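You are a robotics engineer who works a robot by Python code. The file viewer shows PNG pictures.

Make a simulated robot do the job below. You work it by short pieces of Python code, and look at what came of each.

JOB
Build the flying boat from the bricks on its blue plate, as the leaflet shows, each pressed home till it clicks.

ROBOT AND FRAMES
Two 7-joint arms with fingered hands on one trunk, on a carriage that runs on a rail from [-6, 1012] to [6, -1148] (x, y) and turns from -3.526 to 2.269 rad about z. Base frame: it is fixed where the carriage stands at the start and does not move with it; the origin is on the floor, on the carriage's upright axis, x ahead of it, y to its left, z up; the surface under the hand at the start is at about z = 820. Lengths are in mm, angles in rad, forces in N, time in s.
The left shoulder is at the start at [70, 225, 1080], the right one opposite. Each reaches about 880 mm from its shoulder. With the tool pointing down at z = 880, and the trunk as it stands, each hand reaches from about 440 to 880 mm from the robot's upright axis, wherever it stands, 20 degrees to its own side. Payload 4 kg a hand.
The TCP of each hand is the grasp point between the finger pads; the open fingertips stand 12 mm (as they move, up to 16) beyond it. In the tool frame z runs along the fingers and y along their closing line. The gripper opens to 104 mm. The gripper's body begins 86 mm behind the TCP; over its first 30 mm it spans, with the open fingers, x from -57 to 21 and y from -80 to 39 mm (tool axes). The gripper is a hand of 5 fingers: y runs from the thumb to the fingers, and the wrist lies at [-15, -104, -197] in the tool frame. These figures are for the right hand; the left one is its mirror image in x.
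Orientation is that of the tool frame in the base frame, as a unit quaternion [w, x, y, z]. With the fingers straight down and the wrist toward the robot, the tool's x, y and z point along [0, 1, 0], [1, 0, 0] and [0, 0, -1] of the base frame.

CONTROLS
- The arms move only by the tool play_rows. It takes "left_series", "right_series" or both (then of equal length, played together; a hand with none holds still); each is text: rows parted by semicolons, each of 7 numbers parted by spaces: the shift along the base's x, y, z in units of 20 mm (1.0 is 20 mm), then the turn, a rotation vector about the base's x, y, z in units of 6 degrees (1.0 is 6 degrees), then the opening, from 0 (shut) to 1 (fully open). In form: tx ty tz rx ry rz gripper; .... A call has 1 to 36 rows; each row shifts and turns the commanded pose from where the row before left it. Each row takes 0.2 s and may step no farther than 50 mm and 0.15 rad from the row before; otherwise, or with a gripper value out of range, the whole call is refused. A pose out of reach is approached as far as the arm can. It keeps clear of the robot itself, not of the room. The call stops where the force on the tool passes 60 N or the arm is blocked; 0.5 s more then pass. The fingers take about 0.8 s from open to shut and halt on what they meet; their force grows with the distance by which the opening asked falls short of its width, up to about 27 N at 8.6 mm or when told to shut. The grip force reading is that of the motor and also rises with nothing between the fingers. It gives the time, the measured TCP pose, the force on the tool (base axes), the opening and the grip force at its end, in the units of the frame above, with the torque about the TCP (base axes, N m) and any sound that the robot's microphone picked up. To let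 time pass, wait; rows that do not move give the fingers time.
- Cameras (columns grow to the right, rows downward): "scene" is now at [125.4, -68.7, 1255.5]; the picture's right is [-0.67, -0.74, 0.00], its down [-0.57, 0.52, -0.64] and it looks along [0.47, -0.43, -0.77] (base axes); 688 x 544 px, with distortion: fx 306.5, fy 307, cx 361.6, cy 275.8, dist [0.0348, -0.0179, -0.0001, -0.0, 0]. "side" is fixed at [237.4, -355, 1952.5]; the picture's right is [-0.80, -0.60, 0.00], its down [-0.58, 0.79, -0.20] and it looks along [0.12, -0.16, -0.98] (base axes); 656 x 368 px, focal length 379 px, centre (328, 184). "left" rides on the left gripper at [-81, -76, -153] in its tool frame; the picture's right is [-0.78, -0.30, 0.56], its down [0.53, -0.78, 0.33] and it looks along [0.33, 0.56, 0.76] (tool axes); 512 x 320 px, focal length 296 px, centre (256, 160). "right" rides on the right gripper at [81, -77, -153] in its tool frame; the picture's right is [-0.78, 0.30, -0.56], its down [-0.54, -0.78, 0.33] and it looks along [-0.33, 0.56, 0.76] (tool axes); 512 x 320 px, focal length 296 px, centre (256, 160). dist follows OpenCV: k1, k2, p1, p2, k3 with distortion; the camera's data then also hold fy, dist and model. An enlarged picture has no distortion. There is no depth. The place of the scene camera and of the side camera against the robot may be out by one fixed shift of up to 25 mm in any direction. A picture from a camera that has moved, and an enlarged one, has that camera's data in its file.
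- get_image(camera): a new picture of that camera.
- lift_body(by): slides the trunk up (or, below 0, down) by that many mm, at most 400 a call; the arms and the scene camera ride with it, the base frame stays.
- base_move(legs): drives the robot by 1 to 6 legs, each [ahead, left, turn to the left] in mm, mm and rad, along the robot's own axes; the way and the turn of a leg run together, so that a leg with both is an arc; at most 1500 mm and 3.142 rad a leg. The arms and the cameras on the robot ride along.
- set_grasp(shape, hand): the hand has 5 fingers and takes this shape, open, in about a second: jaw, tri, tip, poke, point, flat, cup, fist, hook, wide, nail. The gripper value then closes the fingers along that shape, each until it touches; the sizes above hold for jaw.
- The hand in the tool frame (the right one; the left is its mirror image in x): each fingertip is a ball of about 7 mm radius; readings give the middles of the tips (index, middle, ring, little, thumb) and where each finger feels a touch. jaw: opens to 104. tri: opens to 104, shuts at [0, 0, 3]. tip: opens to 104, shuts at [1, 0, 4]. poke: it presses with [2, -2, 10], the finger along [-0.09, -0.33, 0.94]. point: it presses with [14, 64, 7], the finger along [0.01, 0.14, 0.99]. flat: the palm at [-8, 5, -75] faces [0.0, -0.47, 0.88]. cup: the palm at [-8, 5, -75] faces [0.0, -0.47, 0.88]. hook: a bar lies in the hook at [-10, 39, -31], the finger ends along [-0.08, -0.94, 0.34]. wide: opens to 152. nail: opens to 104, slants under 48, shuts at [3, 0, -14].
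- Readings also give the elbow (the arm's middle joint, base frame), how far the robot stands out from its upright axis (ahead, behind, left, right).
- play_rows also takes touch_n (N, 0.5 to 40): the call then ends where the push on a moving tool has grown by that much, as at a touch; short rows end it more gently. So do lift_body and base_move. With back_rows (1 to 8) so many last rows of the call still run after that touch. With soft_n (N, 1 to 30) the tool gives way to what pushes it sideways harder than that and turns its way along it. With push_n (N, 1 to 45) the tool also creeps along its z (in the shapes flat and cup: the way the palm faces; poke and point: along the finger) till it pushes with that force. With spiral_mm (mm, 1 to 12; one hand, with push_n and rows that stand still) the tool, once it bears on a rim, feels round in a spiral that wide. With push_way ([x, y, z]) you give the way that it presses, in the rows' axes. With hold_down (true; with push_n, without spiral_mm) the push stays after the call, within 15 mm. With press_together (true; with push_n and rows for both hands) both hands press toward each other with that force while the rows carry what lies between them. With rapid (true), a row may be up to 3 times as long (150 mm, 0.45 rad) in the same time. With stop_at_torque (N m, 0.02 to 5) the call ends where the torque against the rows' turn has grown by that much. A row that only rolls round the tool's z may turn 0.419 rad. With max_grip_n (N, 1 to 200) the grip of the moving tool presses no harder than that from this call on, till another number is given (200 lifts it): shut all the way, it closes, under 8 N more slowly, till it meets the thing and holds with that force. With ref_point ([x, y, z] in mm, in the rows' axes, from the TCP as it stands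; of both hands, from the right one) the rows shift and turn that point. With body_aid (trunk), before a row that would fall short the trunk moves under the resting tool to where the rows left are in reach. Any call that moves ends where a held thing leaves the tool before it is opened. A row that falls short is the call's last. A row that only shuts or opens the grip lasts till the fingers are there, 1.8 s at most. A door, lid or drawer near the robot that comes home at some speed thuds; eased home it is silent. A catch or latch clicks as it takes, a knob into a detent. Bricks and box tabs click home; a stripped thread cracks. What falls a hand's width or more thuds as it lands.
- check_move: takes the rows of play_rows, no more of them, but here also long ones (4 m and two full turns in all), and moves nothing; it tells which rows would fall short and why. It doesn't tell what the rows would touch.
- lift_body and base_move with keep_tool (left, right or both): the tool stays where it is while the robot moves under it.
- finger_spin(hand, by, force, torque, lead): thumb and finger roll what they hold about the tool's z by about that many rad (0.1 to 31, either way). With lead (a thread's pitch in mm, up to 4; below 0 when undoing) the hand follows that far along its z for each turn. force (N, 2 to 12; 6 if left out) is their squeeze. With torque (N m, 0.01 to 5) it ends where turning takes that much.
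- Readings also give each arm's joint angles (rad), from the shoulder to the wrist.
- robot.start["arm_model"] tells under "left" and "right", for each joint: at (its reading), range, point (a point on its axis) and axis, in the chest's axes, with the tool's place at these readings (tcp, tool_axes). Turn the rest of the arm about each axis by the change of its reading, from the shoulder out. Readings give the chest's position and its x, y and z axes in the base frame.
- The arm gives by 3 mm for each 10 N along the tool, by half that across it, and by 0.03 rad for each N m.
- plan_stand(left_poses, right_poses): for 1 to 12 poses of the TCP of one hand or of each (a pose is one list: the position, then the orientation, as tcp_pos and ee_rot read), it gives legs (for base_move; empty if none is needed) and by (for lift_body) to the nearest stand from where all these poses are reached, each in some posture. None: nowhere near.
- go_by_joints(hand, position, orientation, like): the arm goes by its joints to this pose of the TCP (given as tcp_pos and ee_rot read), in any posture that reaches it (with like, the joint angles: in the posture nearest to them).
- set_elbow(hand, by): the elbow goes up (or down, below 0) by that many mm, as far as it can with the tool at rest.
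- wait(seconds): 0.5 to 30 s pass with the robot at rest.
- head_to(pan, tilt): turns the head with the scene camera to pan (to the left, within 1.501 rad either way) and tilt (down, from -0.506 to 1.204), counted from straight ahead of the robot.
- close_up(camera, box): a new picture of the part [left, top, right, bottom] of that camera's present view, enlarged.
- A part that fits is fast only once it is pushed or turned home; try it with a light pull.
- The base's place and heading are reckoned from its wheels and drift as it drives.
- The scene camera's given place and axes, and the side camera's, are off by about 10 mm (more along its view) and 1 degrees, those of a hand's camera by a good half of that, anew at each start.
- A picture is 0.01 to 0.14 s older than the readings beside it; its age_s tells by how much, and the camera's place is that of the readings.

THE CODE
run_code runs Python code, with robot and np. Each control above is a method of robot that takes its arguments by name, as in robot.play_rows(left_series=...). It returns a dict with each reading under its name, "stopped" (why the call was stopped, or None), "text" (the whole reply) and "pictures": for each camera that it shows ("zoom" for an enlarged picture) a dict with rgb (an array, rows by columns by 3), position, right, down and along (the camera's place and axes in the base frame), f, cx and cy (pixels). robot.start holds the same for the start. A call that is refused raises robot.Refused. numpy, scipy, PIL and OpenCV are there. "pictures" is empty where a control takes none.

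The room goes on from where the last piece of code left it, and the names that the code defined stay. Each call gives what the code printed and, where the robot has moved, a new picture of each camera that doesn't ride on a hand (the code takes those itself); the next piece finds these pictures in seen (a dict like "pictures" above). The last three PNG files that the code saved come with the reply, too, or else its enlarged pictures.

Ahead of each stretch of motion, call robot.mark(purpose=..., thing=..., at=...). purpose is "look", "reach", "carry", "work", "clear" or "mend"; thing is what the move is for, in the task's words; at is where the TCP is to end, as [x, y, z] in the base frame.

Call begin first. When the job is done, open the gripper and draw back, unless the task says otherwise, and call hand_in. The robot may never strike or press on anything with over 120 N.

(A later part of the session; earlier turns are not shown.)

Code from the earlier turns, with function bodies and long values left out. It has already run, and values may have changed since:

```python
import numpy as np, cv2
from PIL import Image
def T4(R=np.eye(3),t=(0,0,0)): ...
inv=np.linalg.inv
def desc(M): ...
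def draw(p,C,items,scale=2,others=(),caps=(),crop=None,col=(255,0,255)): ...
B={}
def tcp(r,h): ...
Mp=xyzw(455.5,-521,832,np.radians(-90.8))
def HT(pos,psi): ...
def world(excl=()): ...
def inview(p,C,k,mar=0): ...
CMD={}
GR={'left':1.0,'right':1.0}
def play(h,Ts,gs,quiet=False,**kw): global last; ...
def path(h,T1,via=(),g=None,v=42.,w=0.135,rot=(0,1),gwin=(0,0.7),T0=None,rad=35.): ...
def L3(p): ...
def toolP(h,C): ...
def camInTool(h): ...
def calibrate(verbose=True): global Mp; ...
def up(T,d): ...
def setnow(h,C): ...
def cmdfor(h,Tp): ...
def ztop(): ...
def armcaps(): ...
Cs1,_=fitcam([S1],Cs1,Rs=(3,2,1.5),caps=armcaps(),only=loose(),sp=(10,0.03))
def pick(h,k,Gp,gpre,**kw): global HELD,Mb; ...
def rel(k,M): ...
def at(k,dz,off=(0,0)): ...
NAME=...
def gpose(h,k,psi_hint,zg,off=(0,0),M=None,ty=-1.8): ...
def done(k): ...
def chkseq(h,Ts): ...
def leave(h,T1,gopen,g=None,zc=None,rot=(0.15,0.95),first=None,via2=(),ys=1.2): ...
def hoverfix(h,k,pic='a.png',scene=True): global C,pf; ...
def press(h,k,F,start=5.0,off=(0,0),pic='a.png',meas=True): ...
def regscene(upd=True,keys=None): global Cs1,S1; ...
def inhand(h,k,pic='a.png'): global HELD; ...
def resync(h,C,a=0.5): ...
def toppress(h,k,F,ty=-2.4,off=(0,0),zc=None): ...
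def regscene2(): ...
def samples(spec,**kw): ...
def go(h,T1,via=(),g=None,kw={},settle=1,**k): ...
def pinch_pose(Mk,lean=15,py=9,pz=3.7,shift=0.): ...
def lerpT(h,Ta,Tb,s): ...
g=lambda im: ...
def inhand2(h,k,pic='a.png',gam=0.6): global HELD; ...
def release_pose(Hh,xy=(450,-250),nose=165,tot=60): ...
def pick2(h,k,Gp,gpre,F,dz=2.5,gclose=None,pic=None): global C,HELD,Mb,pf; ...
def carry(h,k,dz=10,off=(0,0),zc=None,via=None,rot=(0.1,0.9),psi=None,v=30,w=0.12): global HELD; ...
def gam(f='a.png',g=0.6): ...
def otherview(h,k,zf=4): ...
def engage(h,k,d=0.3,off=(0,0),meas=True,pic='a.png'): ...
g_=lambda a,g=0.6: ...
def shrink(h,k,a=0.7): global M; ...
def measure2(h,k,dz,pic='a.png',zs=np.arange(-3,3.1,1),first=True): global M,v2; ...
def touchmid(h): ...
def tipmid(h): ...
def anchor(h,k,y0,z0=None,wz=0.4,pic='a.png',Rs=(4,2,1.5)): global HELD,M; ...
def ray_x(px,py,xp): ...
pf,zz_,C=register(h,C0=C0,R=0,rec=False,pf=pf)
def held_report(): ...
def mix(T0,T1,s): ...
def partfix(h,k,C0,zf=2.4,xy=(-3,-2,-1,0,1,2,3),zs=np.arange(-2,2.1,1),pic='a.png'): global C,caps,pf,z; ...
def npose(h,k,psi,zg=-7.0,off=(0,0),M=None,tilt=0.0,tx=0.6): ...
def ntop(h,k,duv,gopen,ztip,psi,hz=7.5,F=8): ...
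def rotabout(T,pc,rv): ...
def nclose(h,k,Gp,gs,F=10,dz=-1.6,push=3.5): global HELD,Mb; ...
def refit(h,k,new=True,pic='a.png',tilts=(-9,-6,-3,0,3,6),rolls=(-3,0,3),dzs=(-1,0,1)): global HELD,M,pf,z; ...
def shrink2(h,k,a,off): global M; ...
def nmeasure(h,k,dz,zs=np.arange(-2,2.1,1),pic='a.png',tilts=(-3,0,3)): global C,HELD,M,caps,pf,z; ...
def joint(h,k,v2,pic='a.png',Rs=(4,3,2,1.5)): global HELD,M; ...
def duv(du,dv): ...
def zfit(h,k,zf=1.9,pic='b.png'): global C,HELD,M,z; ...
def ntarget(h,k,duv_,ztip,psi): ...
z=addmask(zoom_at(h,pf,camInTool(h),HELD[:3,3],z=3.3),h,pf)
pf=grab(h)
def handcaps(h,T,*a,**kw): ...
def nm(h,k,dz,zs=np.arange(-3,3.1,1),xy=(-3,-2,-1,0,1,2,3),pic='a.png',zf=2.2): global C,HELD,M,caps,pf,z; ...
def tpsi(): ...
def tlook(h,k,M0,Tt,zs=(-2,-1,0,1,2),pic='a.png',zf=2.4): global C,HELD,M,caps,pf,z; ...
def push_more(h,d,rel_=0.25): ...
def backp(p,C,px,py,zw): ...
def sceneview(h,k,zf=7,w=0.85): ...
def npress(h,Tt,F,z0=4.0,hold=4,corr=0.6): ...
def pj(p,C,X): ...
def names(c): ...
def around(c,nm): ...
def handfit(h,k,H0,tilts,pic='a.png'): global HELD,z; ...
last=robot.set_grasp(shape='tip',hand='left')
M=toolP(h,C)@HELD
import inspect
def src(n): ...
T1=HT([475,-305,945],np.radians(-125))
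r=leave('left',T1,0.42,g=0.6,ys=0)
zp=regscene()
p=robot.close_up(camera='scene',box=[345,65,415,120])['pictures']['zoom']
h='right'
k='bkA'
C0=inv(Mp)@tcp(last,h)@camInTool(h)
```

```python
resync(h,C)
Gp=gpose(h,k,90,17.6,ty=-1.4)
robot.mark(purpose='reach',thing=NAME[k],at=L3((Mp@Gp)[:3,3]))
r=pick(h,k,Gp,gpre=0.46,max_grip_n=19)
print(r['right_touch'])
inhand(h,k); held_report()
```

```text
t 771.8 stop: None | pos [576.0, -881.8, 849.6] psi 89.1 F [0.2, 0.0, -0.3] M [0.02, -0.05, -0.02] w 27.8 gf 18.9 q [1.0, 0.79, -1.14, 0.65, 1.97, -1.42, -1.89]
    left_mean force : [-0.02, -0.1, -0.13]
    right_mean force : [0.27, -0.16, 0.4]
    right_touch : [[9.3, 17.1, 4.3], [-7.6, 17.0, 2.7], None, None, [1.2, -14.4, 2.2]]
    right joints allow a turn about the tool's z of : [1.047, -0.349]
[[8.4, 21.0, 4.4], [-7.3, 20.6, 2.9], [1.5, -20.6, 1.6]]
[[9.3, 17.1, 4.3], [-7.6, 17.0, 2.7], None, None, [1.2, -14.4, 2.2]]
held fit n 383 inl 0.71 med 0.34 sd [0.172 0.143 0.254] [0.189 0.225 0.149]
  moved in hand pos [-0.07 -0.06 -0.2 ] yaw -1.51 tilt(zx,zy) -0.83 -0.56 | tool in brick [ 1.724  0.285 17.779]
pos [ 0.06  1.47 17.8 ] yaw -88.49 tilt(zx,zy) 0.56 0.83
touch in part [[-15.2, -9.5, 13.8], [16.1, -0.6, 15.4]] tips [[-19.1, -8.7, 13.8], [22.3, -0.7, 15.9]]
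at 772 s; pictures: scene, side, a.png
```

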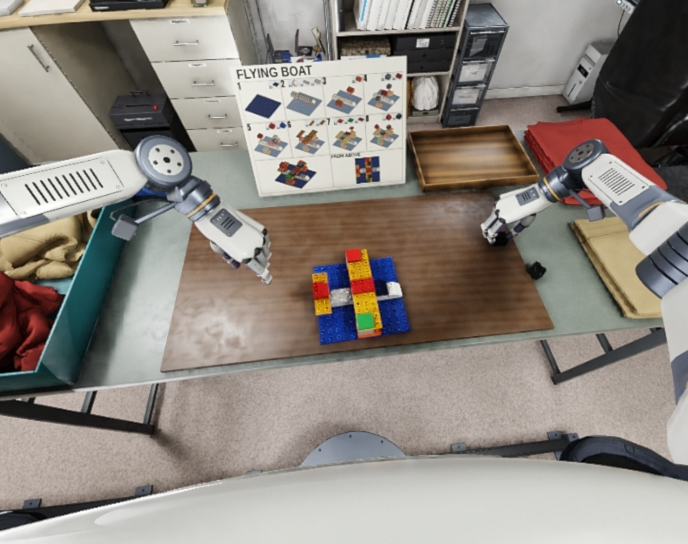

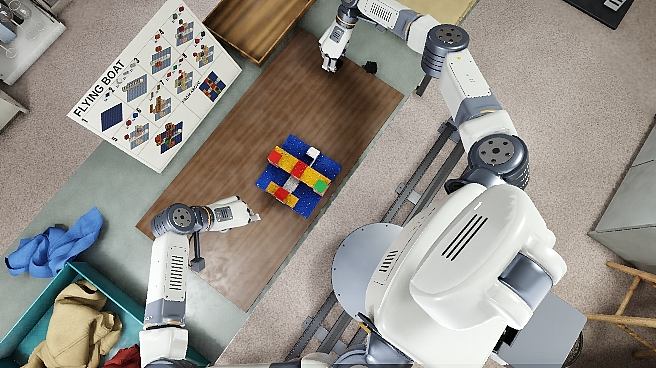

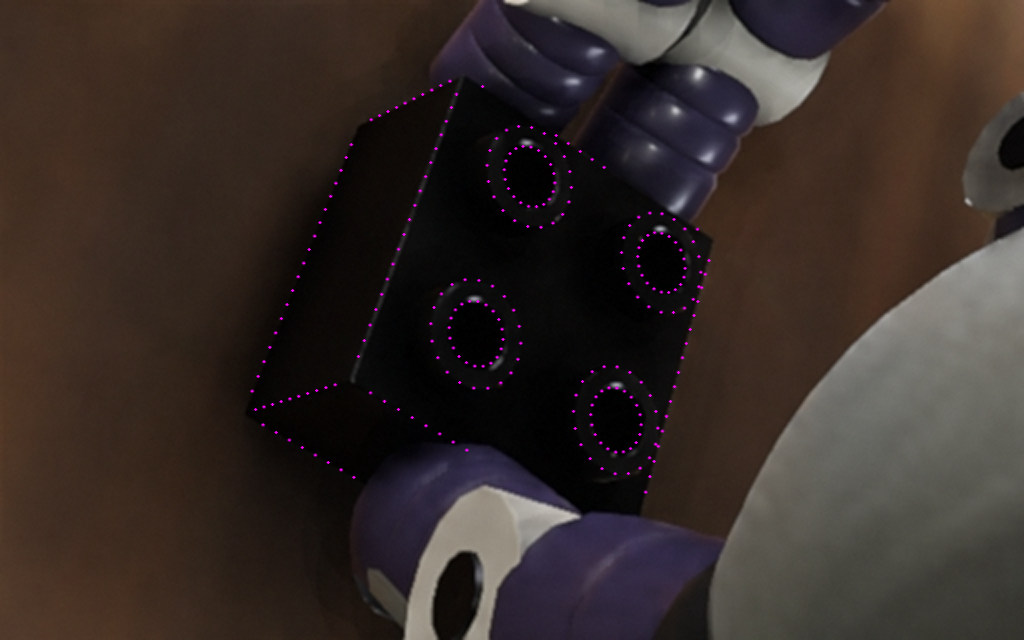

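```python
r=carry(h,k,dz=13,zc=932,via=[[576,-880,885],[556,-780,925]],psi=93,v=32)
print(r['right_touch'])
nm(h,k,13,zs=np.arange(-4,4.1,1),xy=(-4,-3,-2,-1,0,1,2,3,4),pic='a.png'); held_report()
```

```text
psi 89 -> 94
t 775.4 stop: None | pos [501.2, -530.2, 912.7] psi 94.1 F [-0.2, -0.4, 0.5] M [0.01, 0.01, 0.03] w 27.1 gf 18.7 q [1.02, 0.66, -1.3, 1.62, 1.63, -1.05, -0.87]
    right_touch : [[9.7, 16.8, 4.1], [-9.8, 15.8, 3.2], None, None, [-0.3, -15.2, 1.2]]
    right joints allow a turn about the tool's z of : [3.316, -2.443]
[[8.4, 21.0, 4.4], [-8.7, 21.7, 3.1], [1.5, -20.6, 1.6]]
[[9.7, 16.8, 4.1], [-9.8, 15.8, 3.2], None, None, [-0.3, -15.2, 1.2]]
scan [ 1.58  0.    1.   -2.  ] right reg None n 4801 inl 0.69 sd [0.07  0.065 0.036]
inl 0.72 vs target pos [-0.16  1.54  9.52] yaw -0.15 tilt(zx,zy) 0.12 0.51
pos [-0.76  1.83 18.9 ] yaw -88.66 tilt(zx,zy) -0.08 0.55
touch in part [[-14.6, -10.8, 14.9], [17.2, -0.1, 17.5]] tips [[-18.8, -9.6, 14.7], [22.6, -1.8, 17.1]]
cam n 971 inl 0.74 part inl 0.72 vs target pos [-0.43  1.81  8.95] yaw 0.03 tilt(zx,zy) 0.23 0.53
pos [-1.01  2.13 19.45] yaw -88.81 tilt(zx,zy) -0.14 0.51
touch in part [[-14.3, -11.0, 15.5], [17.5, -0.4, 18.1]] tips [[-18.5, -9.8, 15.2], [22.9, -2.1, 17.6]]
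at 775 s; pictures: scene, side, a.png
```

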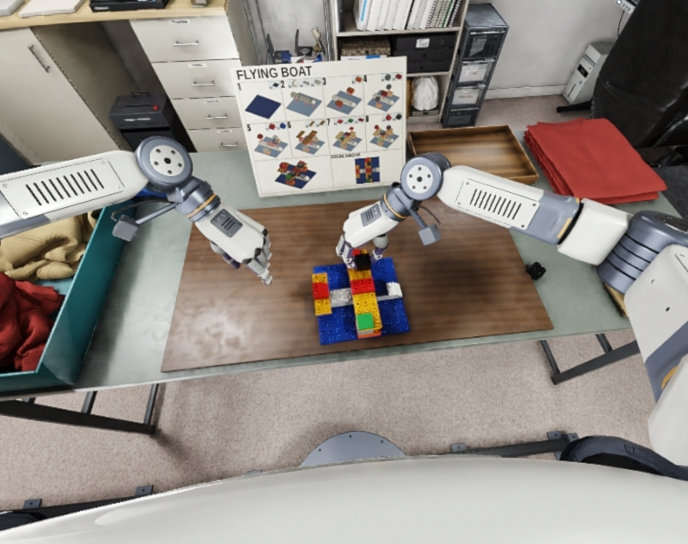

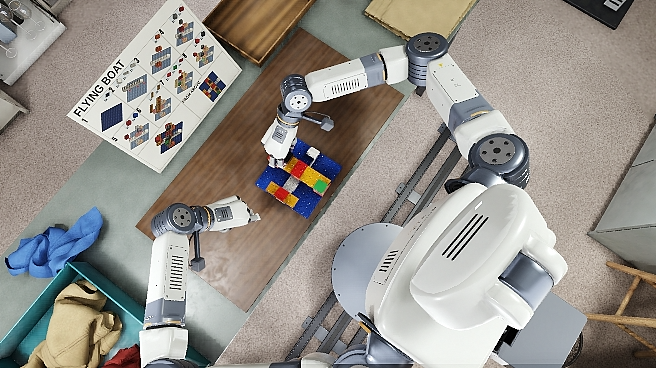

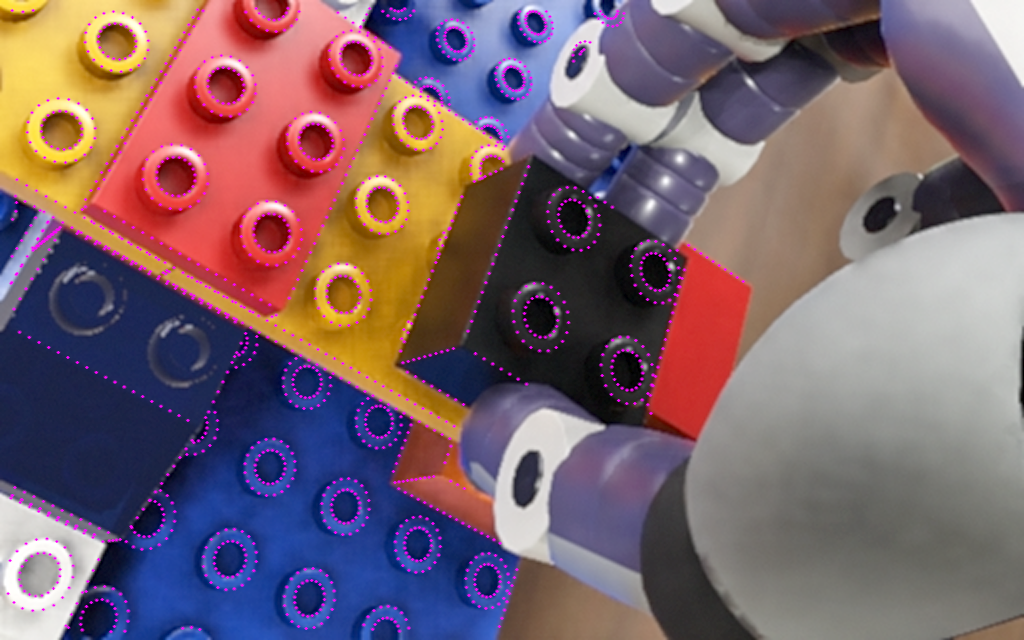

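```python
print('touchmid',touchmid(h))
anchor(h,k,0.8,18.0,wz=0.5,pic=None)
Ma=M.copy()
try:
    v2=sceneview(h,k); joint(h,k,v2,pic='a.png'); held_report()
except Exception as e: print('scene',e)
Ms=M.copy()
try:
    v3=otherview(h,k,zf=7); joint(h,k,v3,pic='b.png'); held_report()
except Exception as e: print('other',e)
Mo=M.copy()
```

```text
touchmid 0.5500000000000007
anchored by -2.2 inl 0.69 vs target pos [ 0.72  1.02 10.74] yaw -0.40 tilt(zx,zy) -0.29 -0.47 held [-0.182  1.014 17.651]
scene view [1.51 0.5  0.5 ] n 2795 inl 0.73
joint n 635 inl 0.76 vs target pos [ 1.23  0.76 11.53] yaw -0.55 tilt(zx,zy) -0.53 -0.94
pos [ 0.09  0.52 16.86] yaw -88.22 tilt(zx,zy) 1.32 1.30
touch in part [[-15.7, -9.8, 13.3], [16.0, 1.2, 15.3]] tips [[-19.9, -8.6, 13.1], [21.5, -0.4, 14.8]]
other need at least one array to concatenate
at 775 s; pictures: a.png
```

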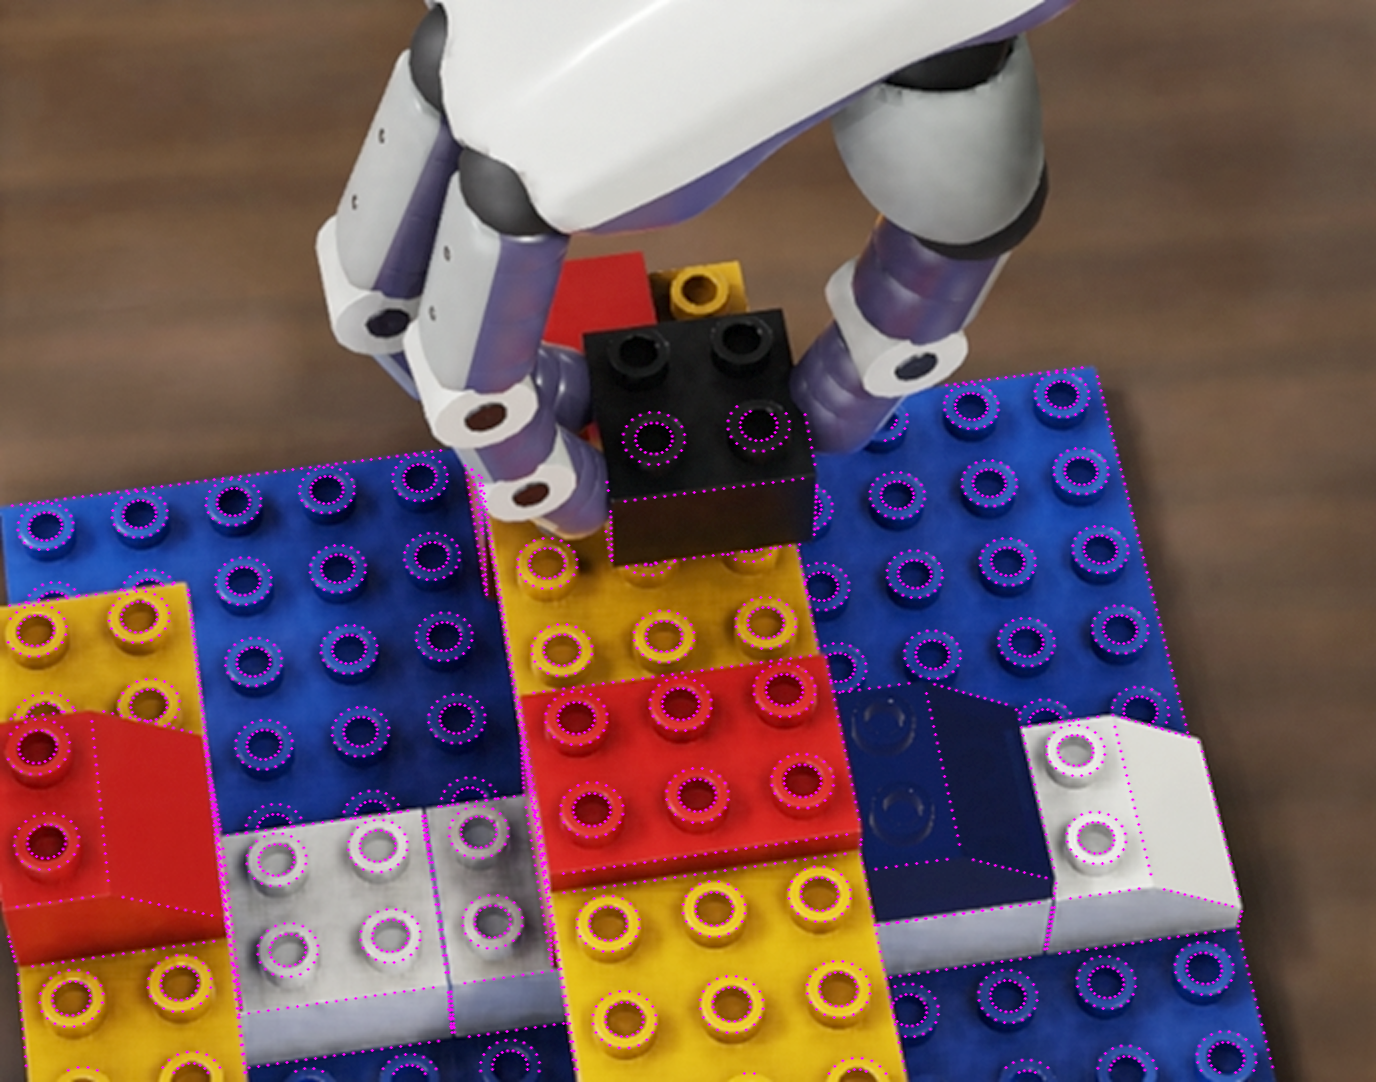

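```python
M=mix(Ma,Ms,0.75); HELD=inv(toolP(h,C))@M; setnow(h,C); print(desc(rel(k,M)))
Ts=[cmdfor(h,at(k,d)) for d in (9.0,7.0,5.8,5.8)]
r=play(h,Ts,[GR[h]]*len(Ts)); print(r['right_touch'])
Hk=HELD.copy()
def meas2(h,k,dz,pic='a.png',zs=np.arange(-2,2.1,1),xy=(-2,-1,0,1,2),y0=None,z0=17.3):
    global M,HELD
    nm(h,k,dz,zs=zs,xy=xy,pic=None)
    anchor(h,k,touchmid(h) if y0 is None else y0,z0,wz=0.4,pic='b.png')
    v2=sceneview(h,k); joint(h,k,v2,pic=pic); held_report()
meas2(h,k,5.8)
```

```text
pos [ 1.1   0.82 11.34] yaw -0.51 tilt(zx,zy) -0.47 -0.82
t 776.3 stop: None | pos [503.0, -528.2, 907.0] psi 94.5 F [0.0, -0.5, 0.5] M [0.0, -0.01, -0.02] w 27.1 gf 18.6 q [1.01, 0.65, -1.3, 1.59, 1.66, -1.05, -0.9]
    right_touch : [[8.8, 17.2, 4.4], [-9.5, 16.2, 3.6], None, None, [0.4, -15.1, 1.6]]
    right joints allow a turn about the tool's z of : [3.316, -2.443]
[[8.8, 17.2, 4.4], [-9.5, 16.2, 3.6], None, None, [0.4, -15.1, 1.6]]
scan [ 1.65 -1.    0.    1.  ] right reg None n 4706 inl 0.69 sd [0.07  0.063 0.035]
inl 0.70 vs target pos [-1.94  0.69  5.96] yaw 0.35 tilt(zx,zy) 0.87 0.66
pos [-0.5   1.54 18.29] yaw -88.64 tilt(zx,zy) 0.67 0.50
touch in part [[-15.3, -9.5, 14.1], [16.8, -0.3, 16.6]] tips [[-19.1, -9.2, 14.2], [22.3, -1.3, 16.5]]
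cam n 971 inl 0.73 part inl 0.72 vs target pos [-2.51  1.11  4.93] yaw 0.55 tilt(zx,zy) 0.96 1.27
anchored by -2.6 inl 0.72 vs target pos [-1.14  0.2   6.99] yaw 0.15 tilt(zx,zy) 0.39 0.27 held [ 0.028  0.828 17.228]
scene view [1.55 0.   0.5 ] n 2857 inl 0.74
joint n 640 inl 0.74 vs target pos [-1.01  0.22  7.32] yaw 0.04 tilt(zx,zy) 0.53 -0.11
pos [ 0.02  0.7  16.89] yaw -88.30 tilt(zx,zy) 1.34 0.92
touch in part [[-16.0, -9.0, 13.0], [16.0, 0.4, 15.0]] tips [[-19.8, -8.7, 13.0], [21.6, -0.5, 15.0]]
at 776 s; pictures: scene, side, b.png, a.png
```

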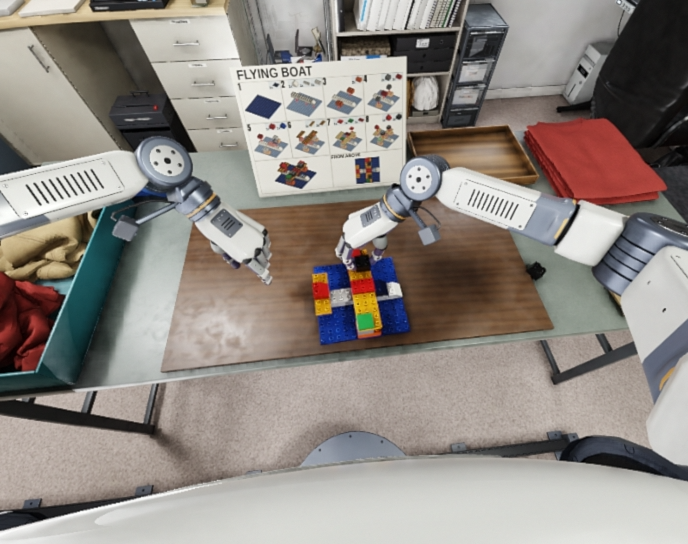

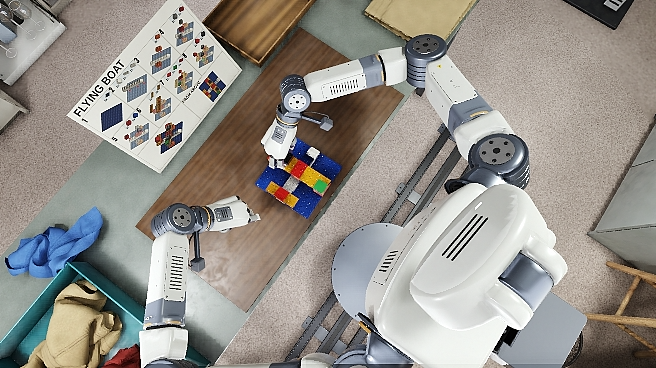

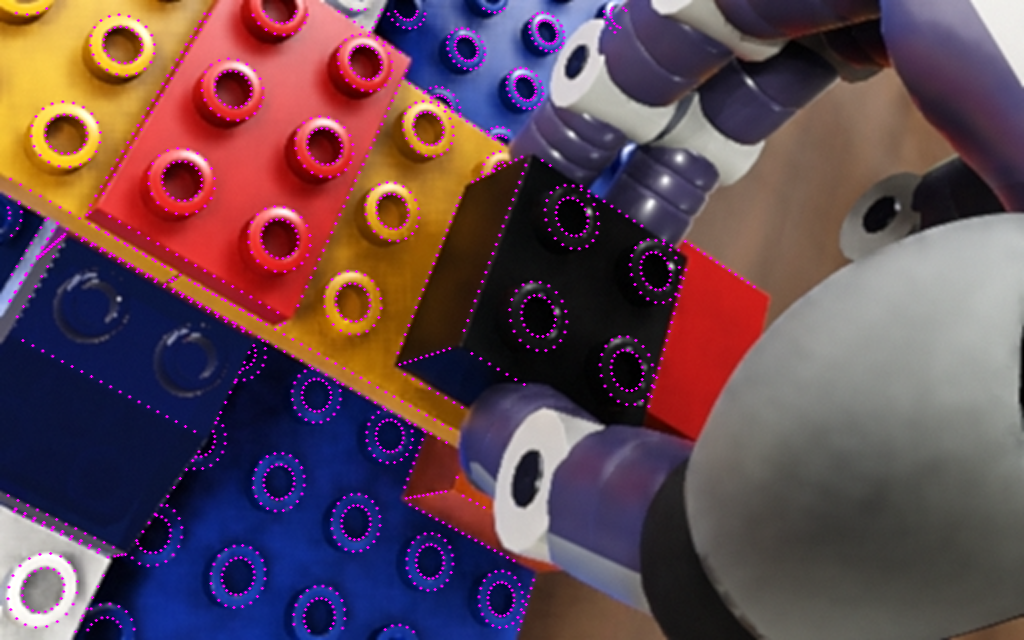

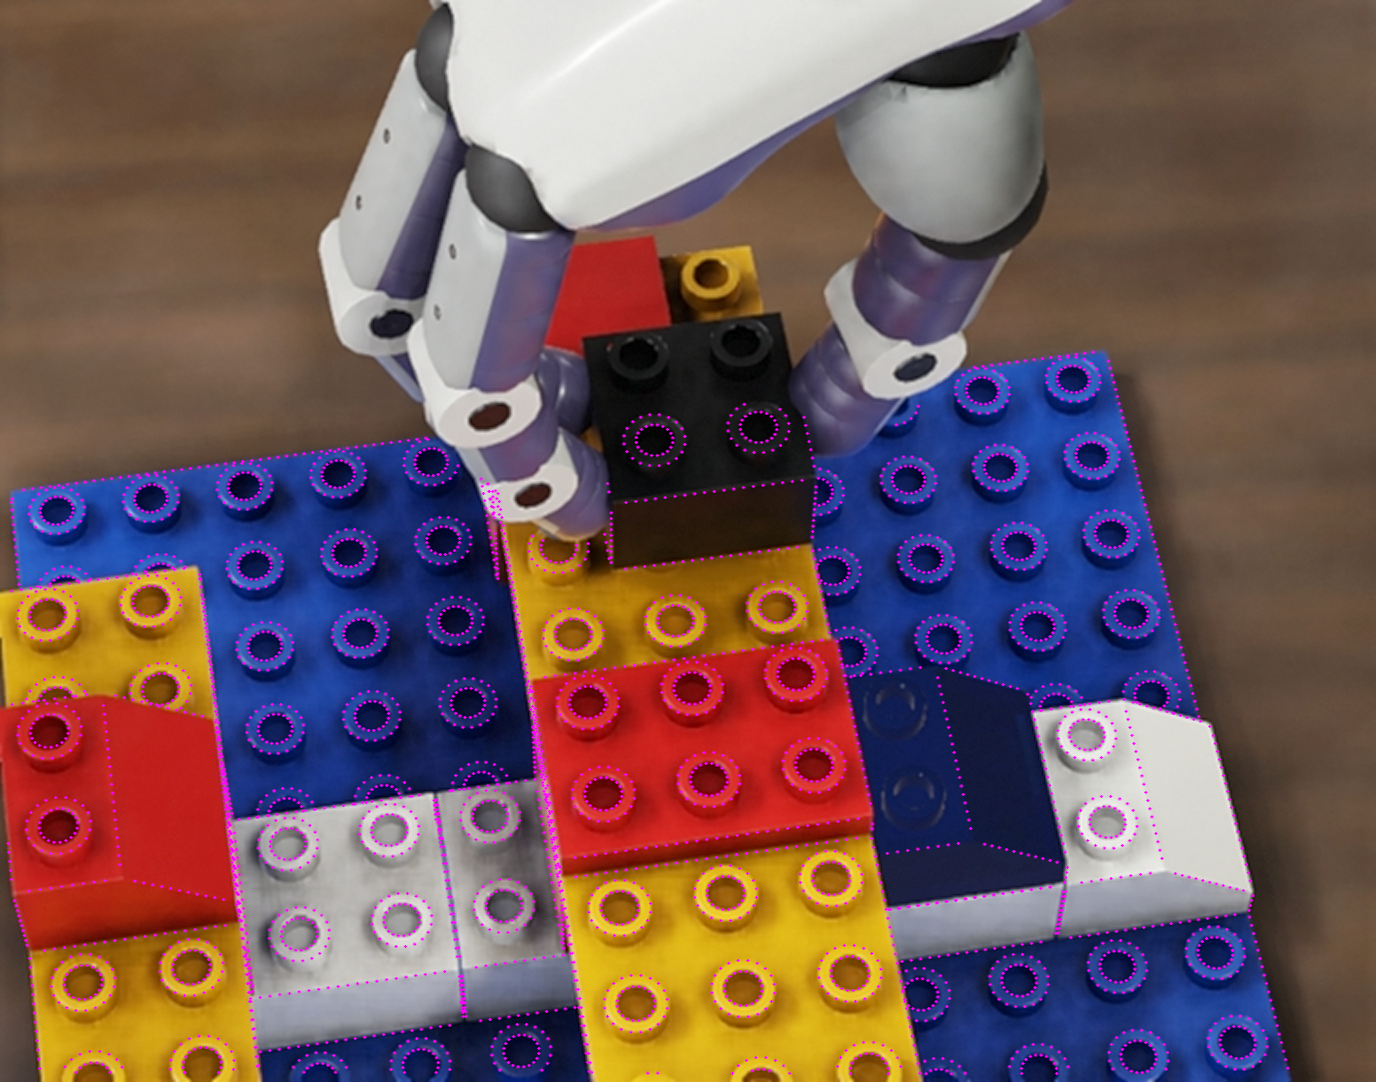

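```python
shrink(h,k,0.75)
r=press(h,k,7,start=6.5,meas=False); print(r['right_touch'], 'heard' in r['text'] and r['text'].split('heard')[1])
meas2(h,k,3.0,zs=np.arange(-3,3.1,1))
```

```text
t 778.2 stop: None | pos [502.6, -528.2, 902.1] psi 94.5 F [-1.5, -1.8, 11.3] M [-0.01, 0.03, -0.02] w 27.7 gf 19.0 q [1.0, 0.64, -1.3, 1.58, 1.65, -1.05, -0.9]
    left_mean force : [-0.45, -0.36, 0.02]
    right_mean force : [-0.31, -1.22, 10.31]
    right_touch : [[9.1, 16.7, 3.2], [-9.8, 15.9, 3.0], None, None, [0.2, -15.4, 2.3]]
    right joints allow a turn about the tool's z of : [2.443, -2.443]
[[9.8, 21.6, 2.8], [-8.7, 19.7, 3.3], [1.5, -20.6, 1.6]]
[[9.1, 16.7, 3.2], [-9.8, 15.9, 3.0], None, None, [0.2, -15.4, 2.3]] False
scan [ 1.54 -1.    1.   -2.  ] right reg None n 3977 inl 0.68 sd [0.083 0.07  0.038]
inl 0.72 vs target pos [-1.24  1.13  0.36] yaw 0.16 tilt(zx,zy) 0.19 2.15
pos [-0.48  1.28 17.8 ] yaw -88.49 tilt(zx,zy) -0.88 0.71
touch in part [[-15.0, -10.2, 14.6], [16.9, -0.5, 15.3]] tips [[-19.9, -11.0, 15.1], [22.1, -1.6, 15.9]]
cam n 927 inl 0.73 part inl 0.78 vs target pos [-1.46  1.39 -0.04] yaw 0.23 tilt(zx,zy) 0.39 1.82
anchored by -1.8 inl 0.71 vs target pos [-0.49  0.71  1.39] yaw -0.15 tilt(zx,zy) -0.13 1.32 held [-0.049  0.627 16.869]
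scene view [1.55 0.   0.5 ] n 2868 inl 0.75
joint n 636 inl 0.75 vs target pos [0.03 0.51 2.3 ] yaw -0.34 tilt(zx,zy) -0.20 0.44
pos [ 0.18  0.13 15.95] yaw -87.98 tilt(zx,zy) 0.66 1.29
touch in part [[-16.0, -9.3, 13.2], [15.8, 0.7, 13.3]] tips [[-20.8, -10.2, 13.7], [21.1, -0.4, 13.9]]
at 778 s; pictures: scene, side, b.png, a.png
```

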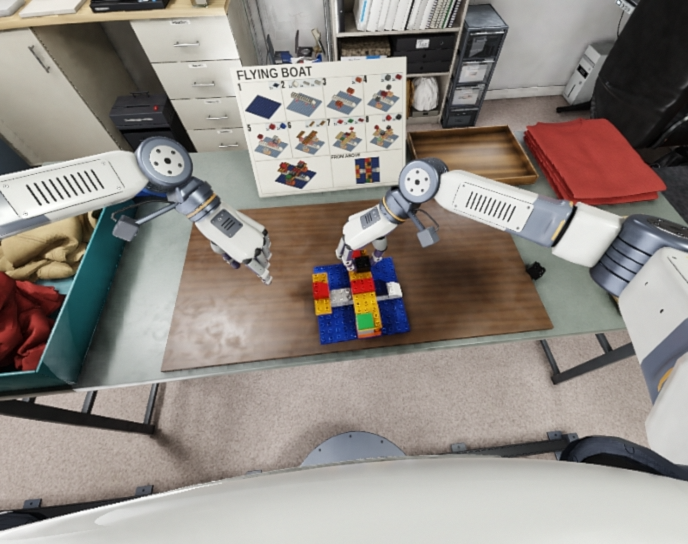

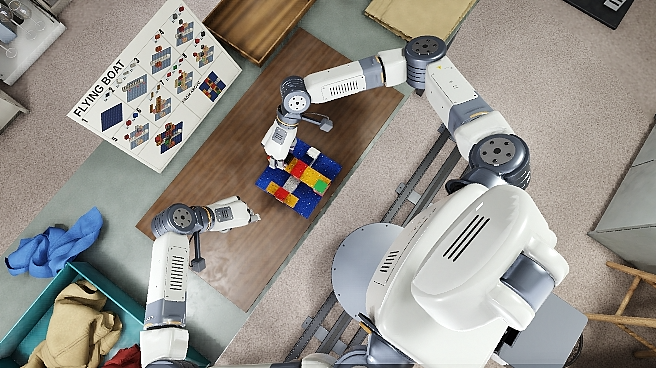

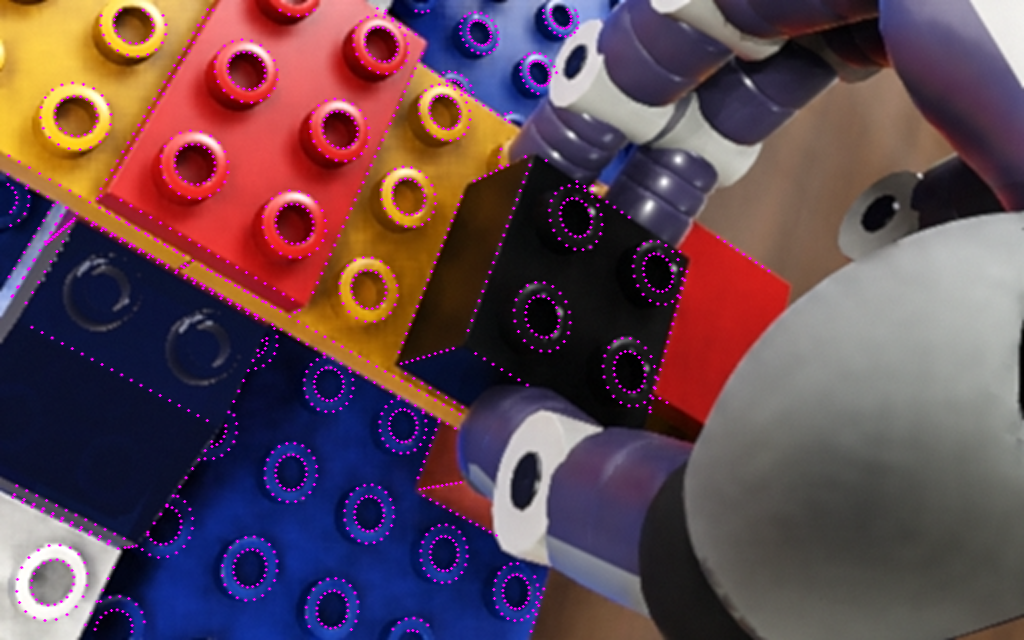

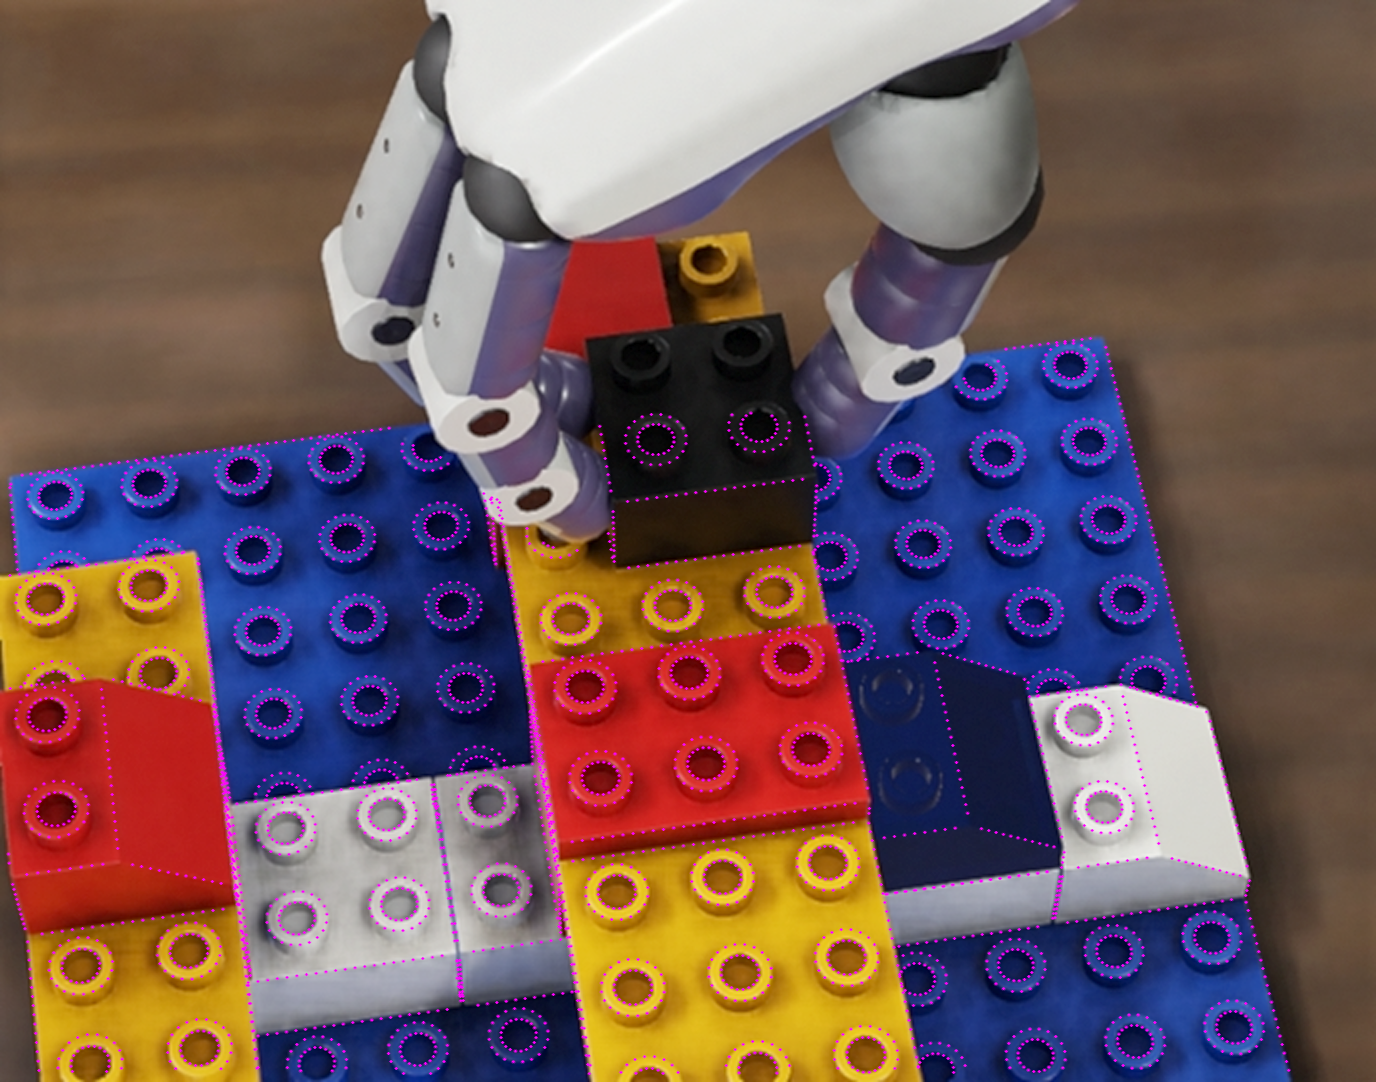

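```python
r=push_more(h,5.0); print(r['right_touch'], 'heard' in r['text'] and r['text'].split('heard')[1])
meas2(h,k,0.0,zs=np.arange(-3,3.1,1),z0=16.2)
```

```text
t 779.3 stop: None | pos [500.8, -529.0, 898.1] psi 94.5 F [-1.3, -0.5, 14.0] M [-0.04, -0.02, 0.0] w 28.0 gf 18.4 q [1.0, 0.64, -1.3, 1.57, 1.64, -1.04, -0.91]
    left_mean force : [-0.06, 0.07, -0.04]
    right_mean force : [-1.13, -0.56, 14.71]
    right_touch : [[8.6, 15.9, 3.0], [-9.0, 16.6, 2.8], None, None, [-0.4, -15.0, 2.3]]
    right joints allow a turn about the tool's z of : [2.443, -2.443]
    heard : click
[[9.8, 21.6, 2.8], [1.5, -20.6, 1.6]]
[[8.6, 15.9, 3.0], [-9.0, 16.6, 2.8], None, None, [-0.4, -15.0, 2.3]] : click
scan [ 1.6  0.   0.  -1. ] right reg None n 4317 inl 0.69 sd [0.067 0.06  0.034]
inl 0.71 vs target pos [ 0.12  0.1  -0.31] yaw -0.20 tilt(zx,zy) -0.71 -0.18
pos [ 0.25 -0.09 15.57] yaw -88.10 tilt(zx,zy) 1.27 1.75
touch in part [[-15.3, -8.6, 13.2], [15.3, 1.4, 12.8]] tips [[-21.0, -10.0, 13.6], [21.0, -0.3, 13.4]]
cam n 914 inl 0.72 part inl 0.68 vs target pos [-1.71  1.61 -2.95] yaw 0.35 tilt(zx,zy) 0.43 -0.05
anchored by -2.3 inl 0.73 vs target pos [-0.47  0.66 -1.28] yaw 0.00 tilt(zx,zy) -0.40 -0.38 held [-0.342  0.492 16.522]
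scene view [1.49 0.   0.5 ] n 2871 inl 0.73
joint n 554 inl 0.71 vs target pos [ 0.09  0.19 -0.4 ] yaw -0.11 tilt(zx,zy) -0.55 -0.51
pos [ 0.16 -0.03 15.64] yaw -88.16 tilt(zx,zy) 1.52 1.69
touch in part [[-15.3, -8.6, 13.3], [15.3, 1.4, 12.9]] tips [[-20.9, -10.0, 13.7], [21.0, -0.3, 13.5]]
at 779 s; pictures: scene, side, b.png, a.png
```

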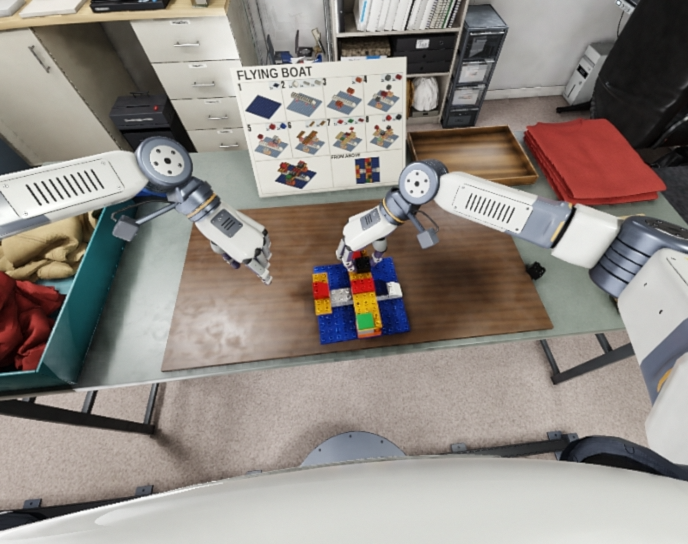

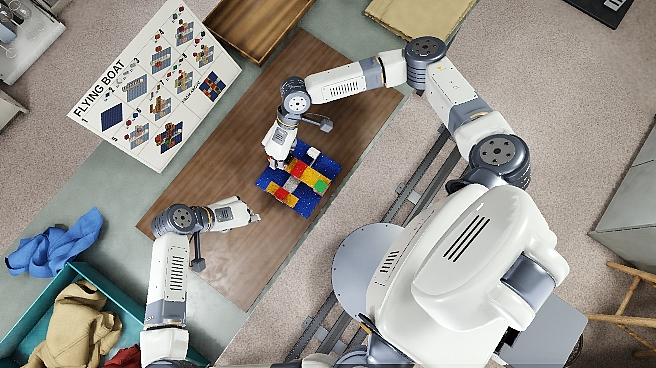

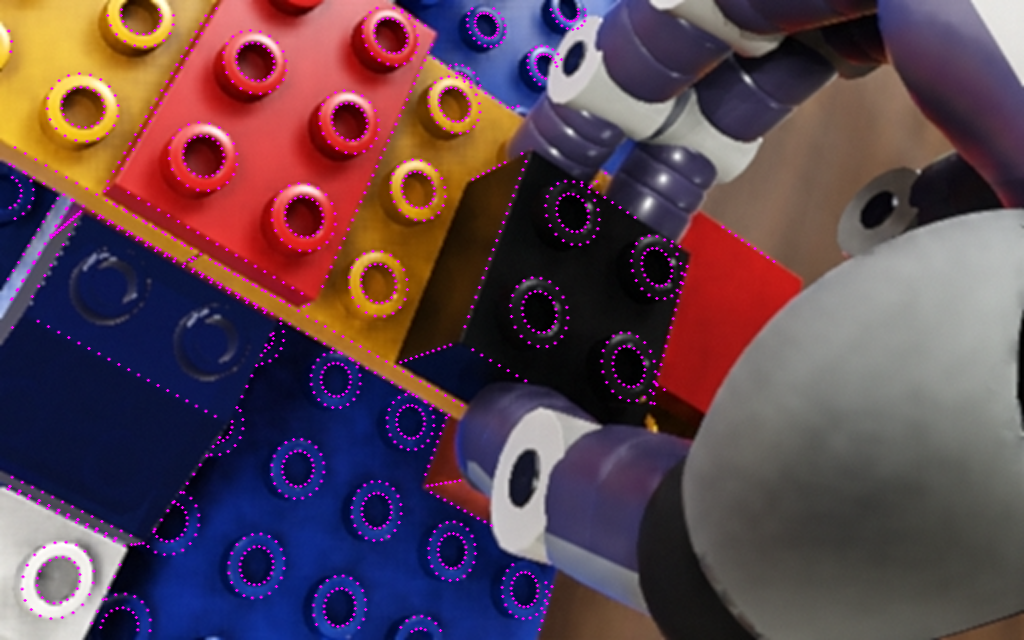

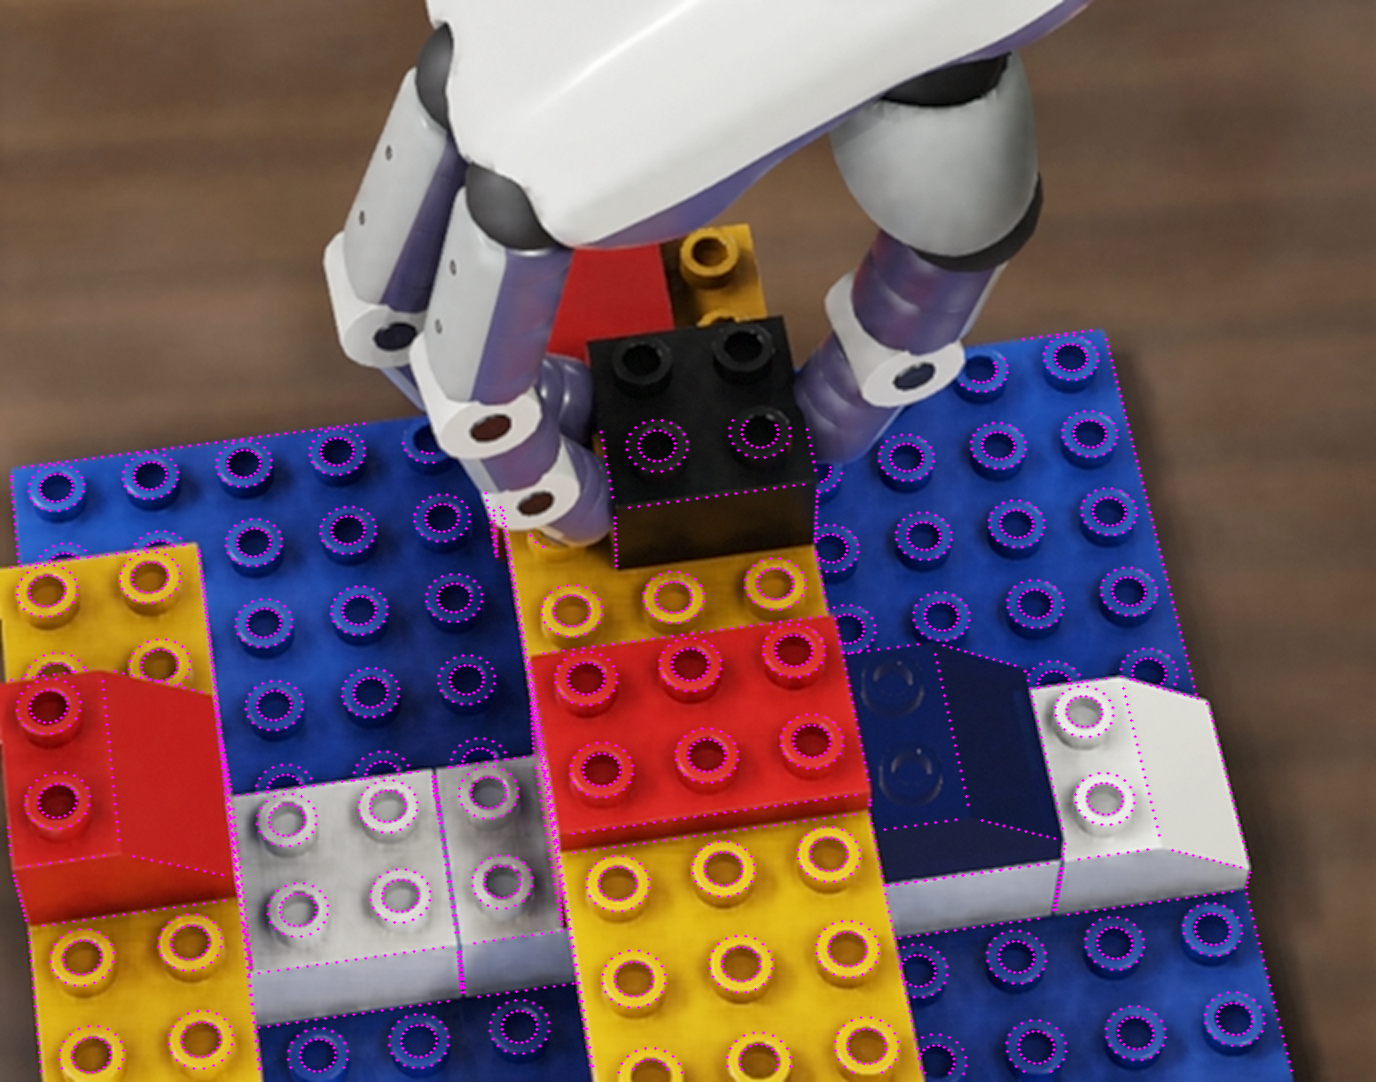

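```python
done('bkA')
k='bkB'
Gp=gpose(h,k,41,17.8,ty=-1.0); Th=Mp@Gp@T4(t=(0,0,-34))
print(desc(Mp@Gp),desc(Th))
robot.mark(purpose='clear',thing=NAME['bkA'],at=L3(CMD[h][:3,3]+[0,0,50]))
# dry check of the whole way
T0=up(CMD[h],6); via=[[T0[0,3],T0[1,3],950],[Th[0,3],Th[1,3]+40,935]]
Ts,gs=path(h,Th,via,0.8,T0=T0,rot=(0.15,0.9),gwin=(0.3,0.8),rad=25); print(len(Ts)); chkseq(h,[T0]+Ts+[Mp@Gp])
print(ztop())
```

```text
pos [ 478.08 -945.34  842.49] yaw 130.73 tilt(zx,zy) -0.01 20.31 pos [ 478.08 -957.39  874.28] yaw 130.73 tilt(zx,zy) -0.01 20.31
15
every row is in reach
906.1944775593953
at 779 s; pictures: scene, side
```

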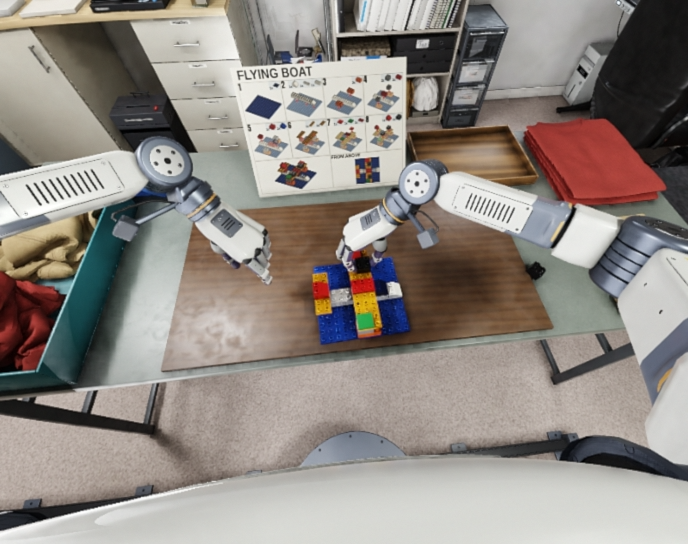

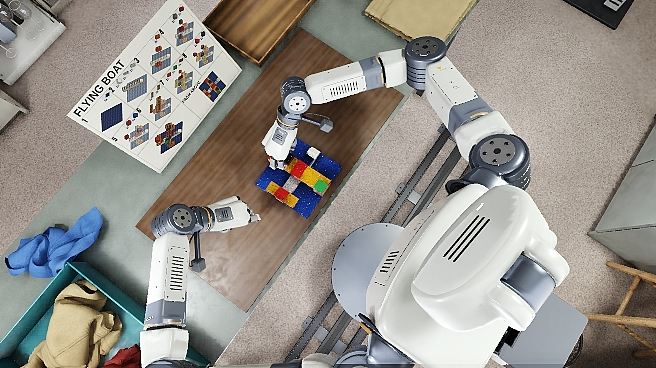

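```python
robot.mark(purpose='reach',thing=NAME['bkB'],at=L3((Mp@Gp)[:3,3]))
r=leave(h,Th,0.42,g=0.8,zc=945,ys=0,via2=[[487,-760,945]])
print(r['stopped'],r['right_tcp_pos'],r['right_force'])
r=play(h,[Th],[GR[h]])
C0=inv(Mp)@tcp(last,h)@camInTool(h)
print('reading tool in part',desc(inv(B[k])@toolP(h,C0)),'| cmd',desc(inv(B[k])@inv(Mp)@CMD[h]))
partfix(h,k,C0,zf=4,xy=(-5,-4,-3,-2,-1,0,1,2,3,4,5),zs=np.arange(-3,3.1,1),pic='a.png')
Image.fromarray(g_(pf['rgb'],0.7)).resize((1024,640),Image.LANCZOS).save('b.png')
```

```text
t 784.2 stop: None | pos [478.4, -958.9, 873.3] psi 38.7 F [0.0, 0.4, 0.7] M [0.0, 0.01, 0.0] w 84.7 gf 0.1 q [0.53, 1.28, -1.0, 1.08, 2.63, -0.99, -1.44]
    right joints allow a turn about the tool's z of : [0.698, -0.873]
None [478.4, -958.9, 873.3] [0.0, 0.4, 0.7]
t 784.5 stop: None | pos [478.2, -959.0, 873.8] psi 38.6 F [0.1, -0.5, -0.1] M [0.02, 0.0, 0.03] w 84.7 gf 0.1 q [0.53, 1.28, -1.0, 1.08, 2.62, -0.99, -1.44]
    left_mean force : [-0.2, -0.44, -0.56]
    right_mean force : [0.18, -0.11, 0.19]
    right joints allow a turn about the tool's z of : [0.698, -0.873]
reading tool in part pos [ 1.38 -1.96 51.92] yaw 179.79 tilt(zx,zy) -0.08 -0.07 | cmd pos [ 0.  -1.  51.8] yaw 180.00 tilt(zx,zy) 0.00 -0.00
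scan [ 1.32  1.   -1.    1.  ] inl 0.77 tool in part pos [ 2.04 -2.18 51.69] yaw -179.73 tilt(zx,zy) -0.00 0.02
at 785 s; pictures: scene, side, a.png, b.png
```

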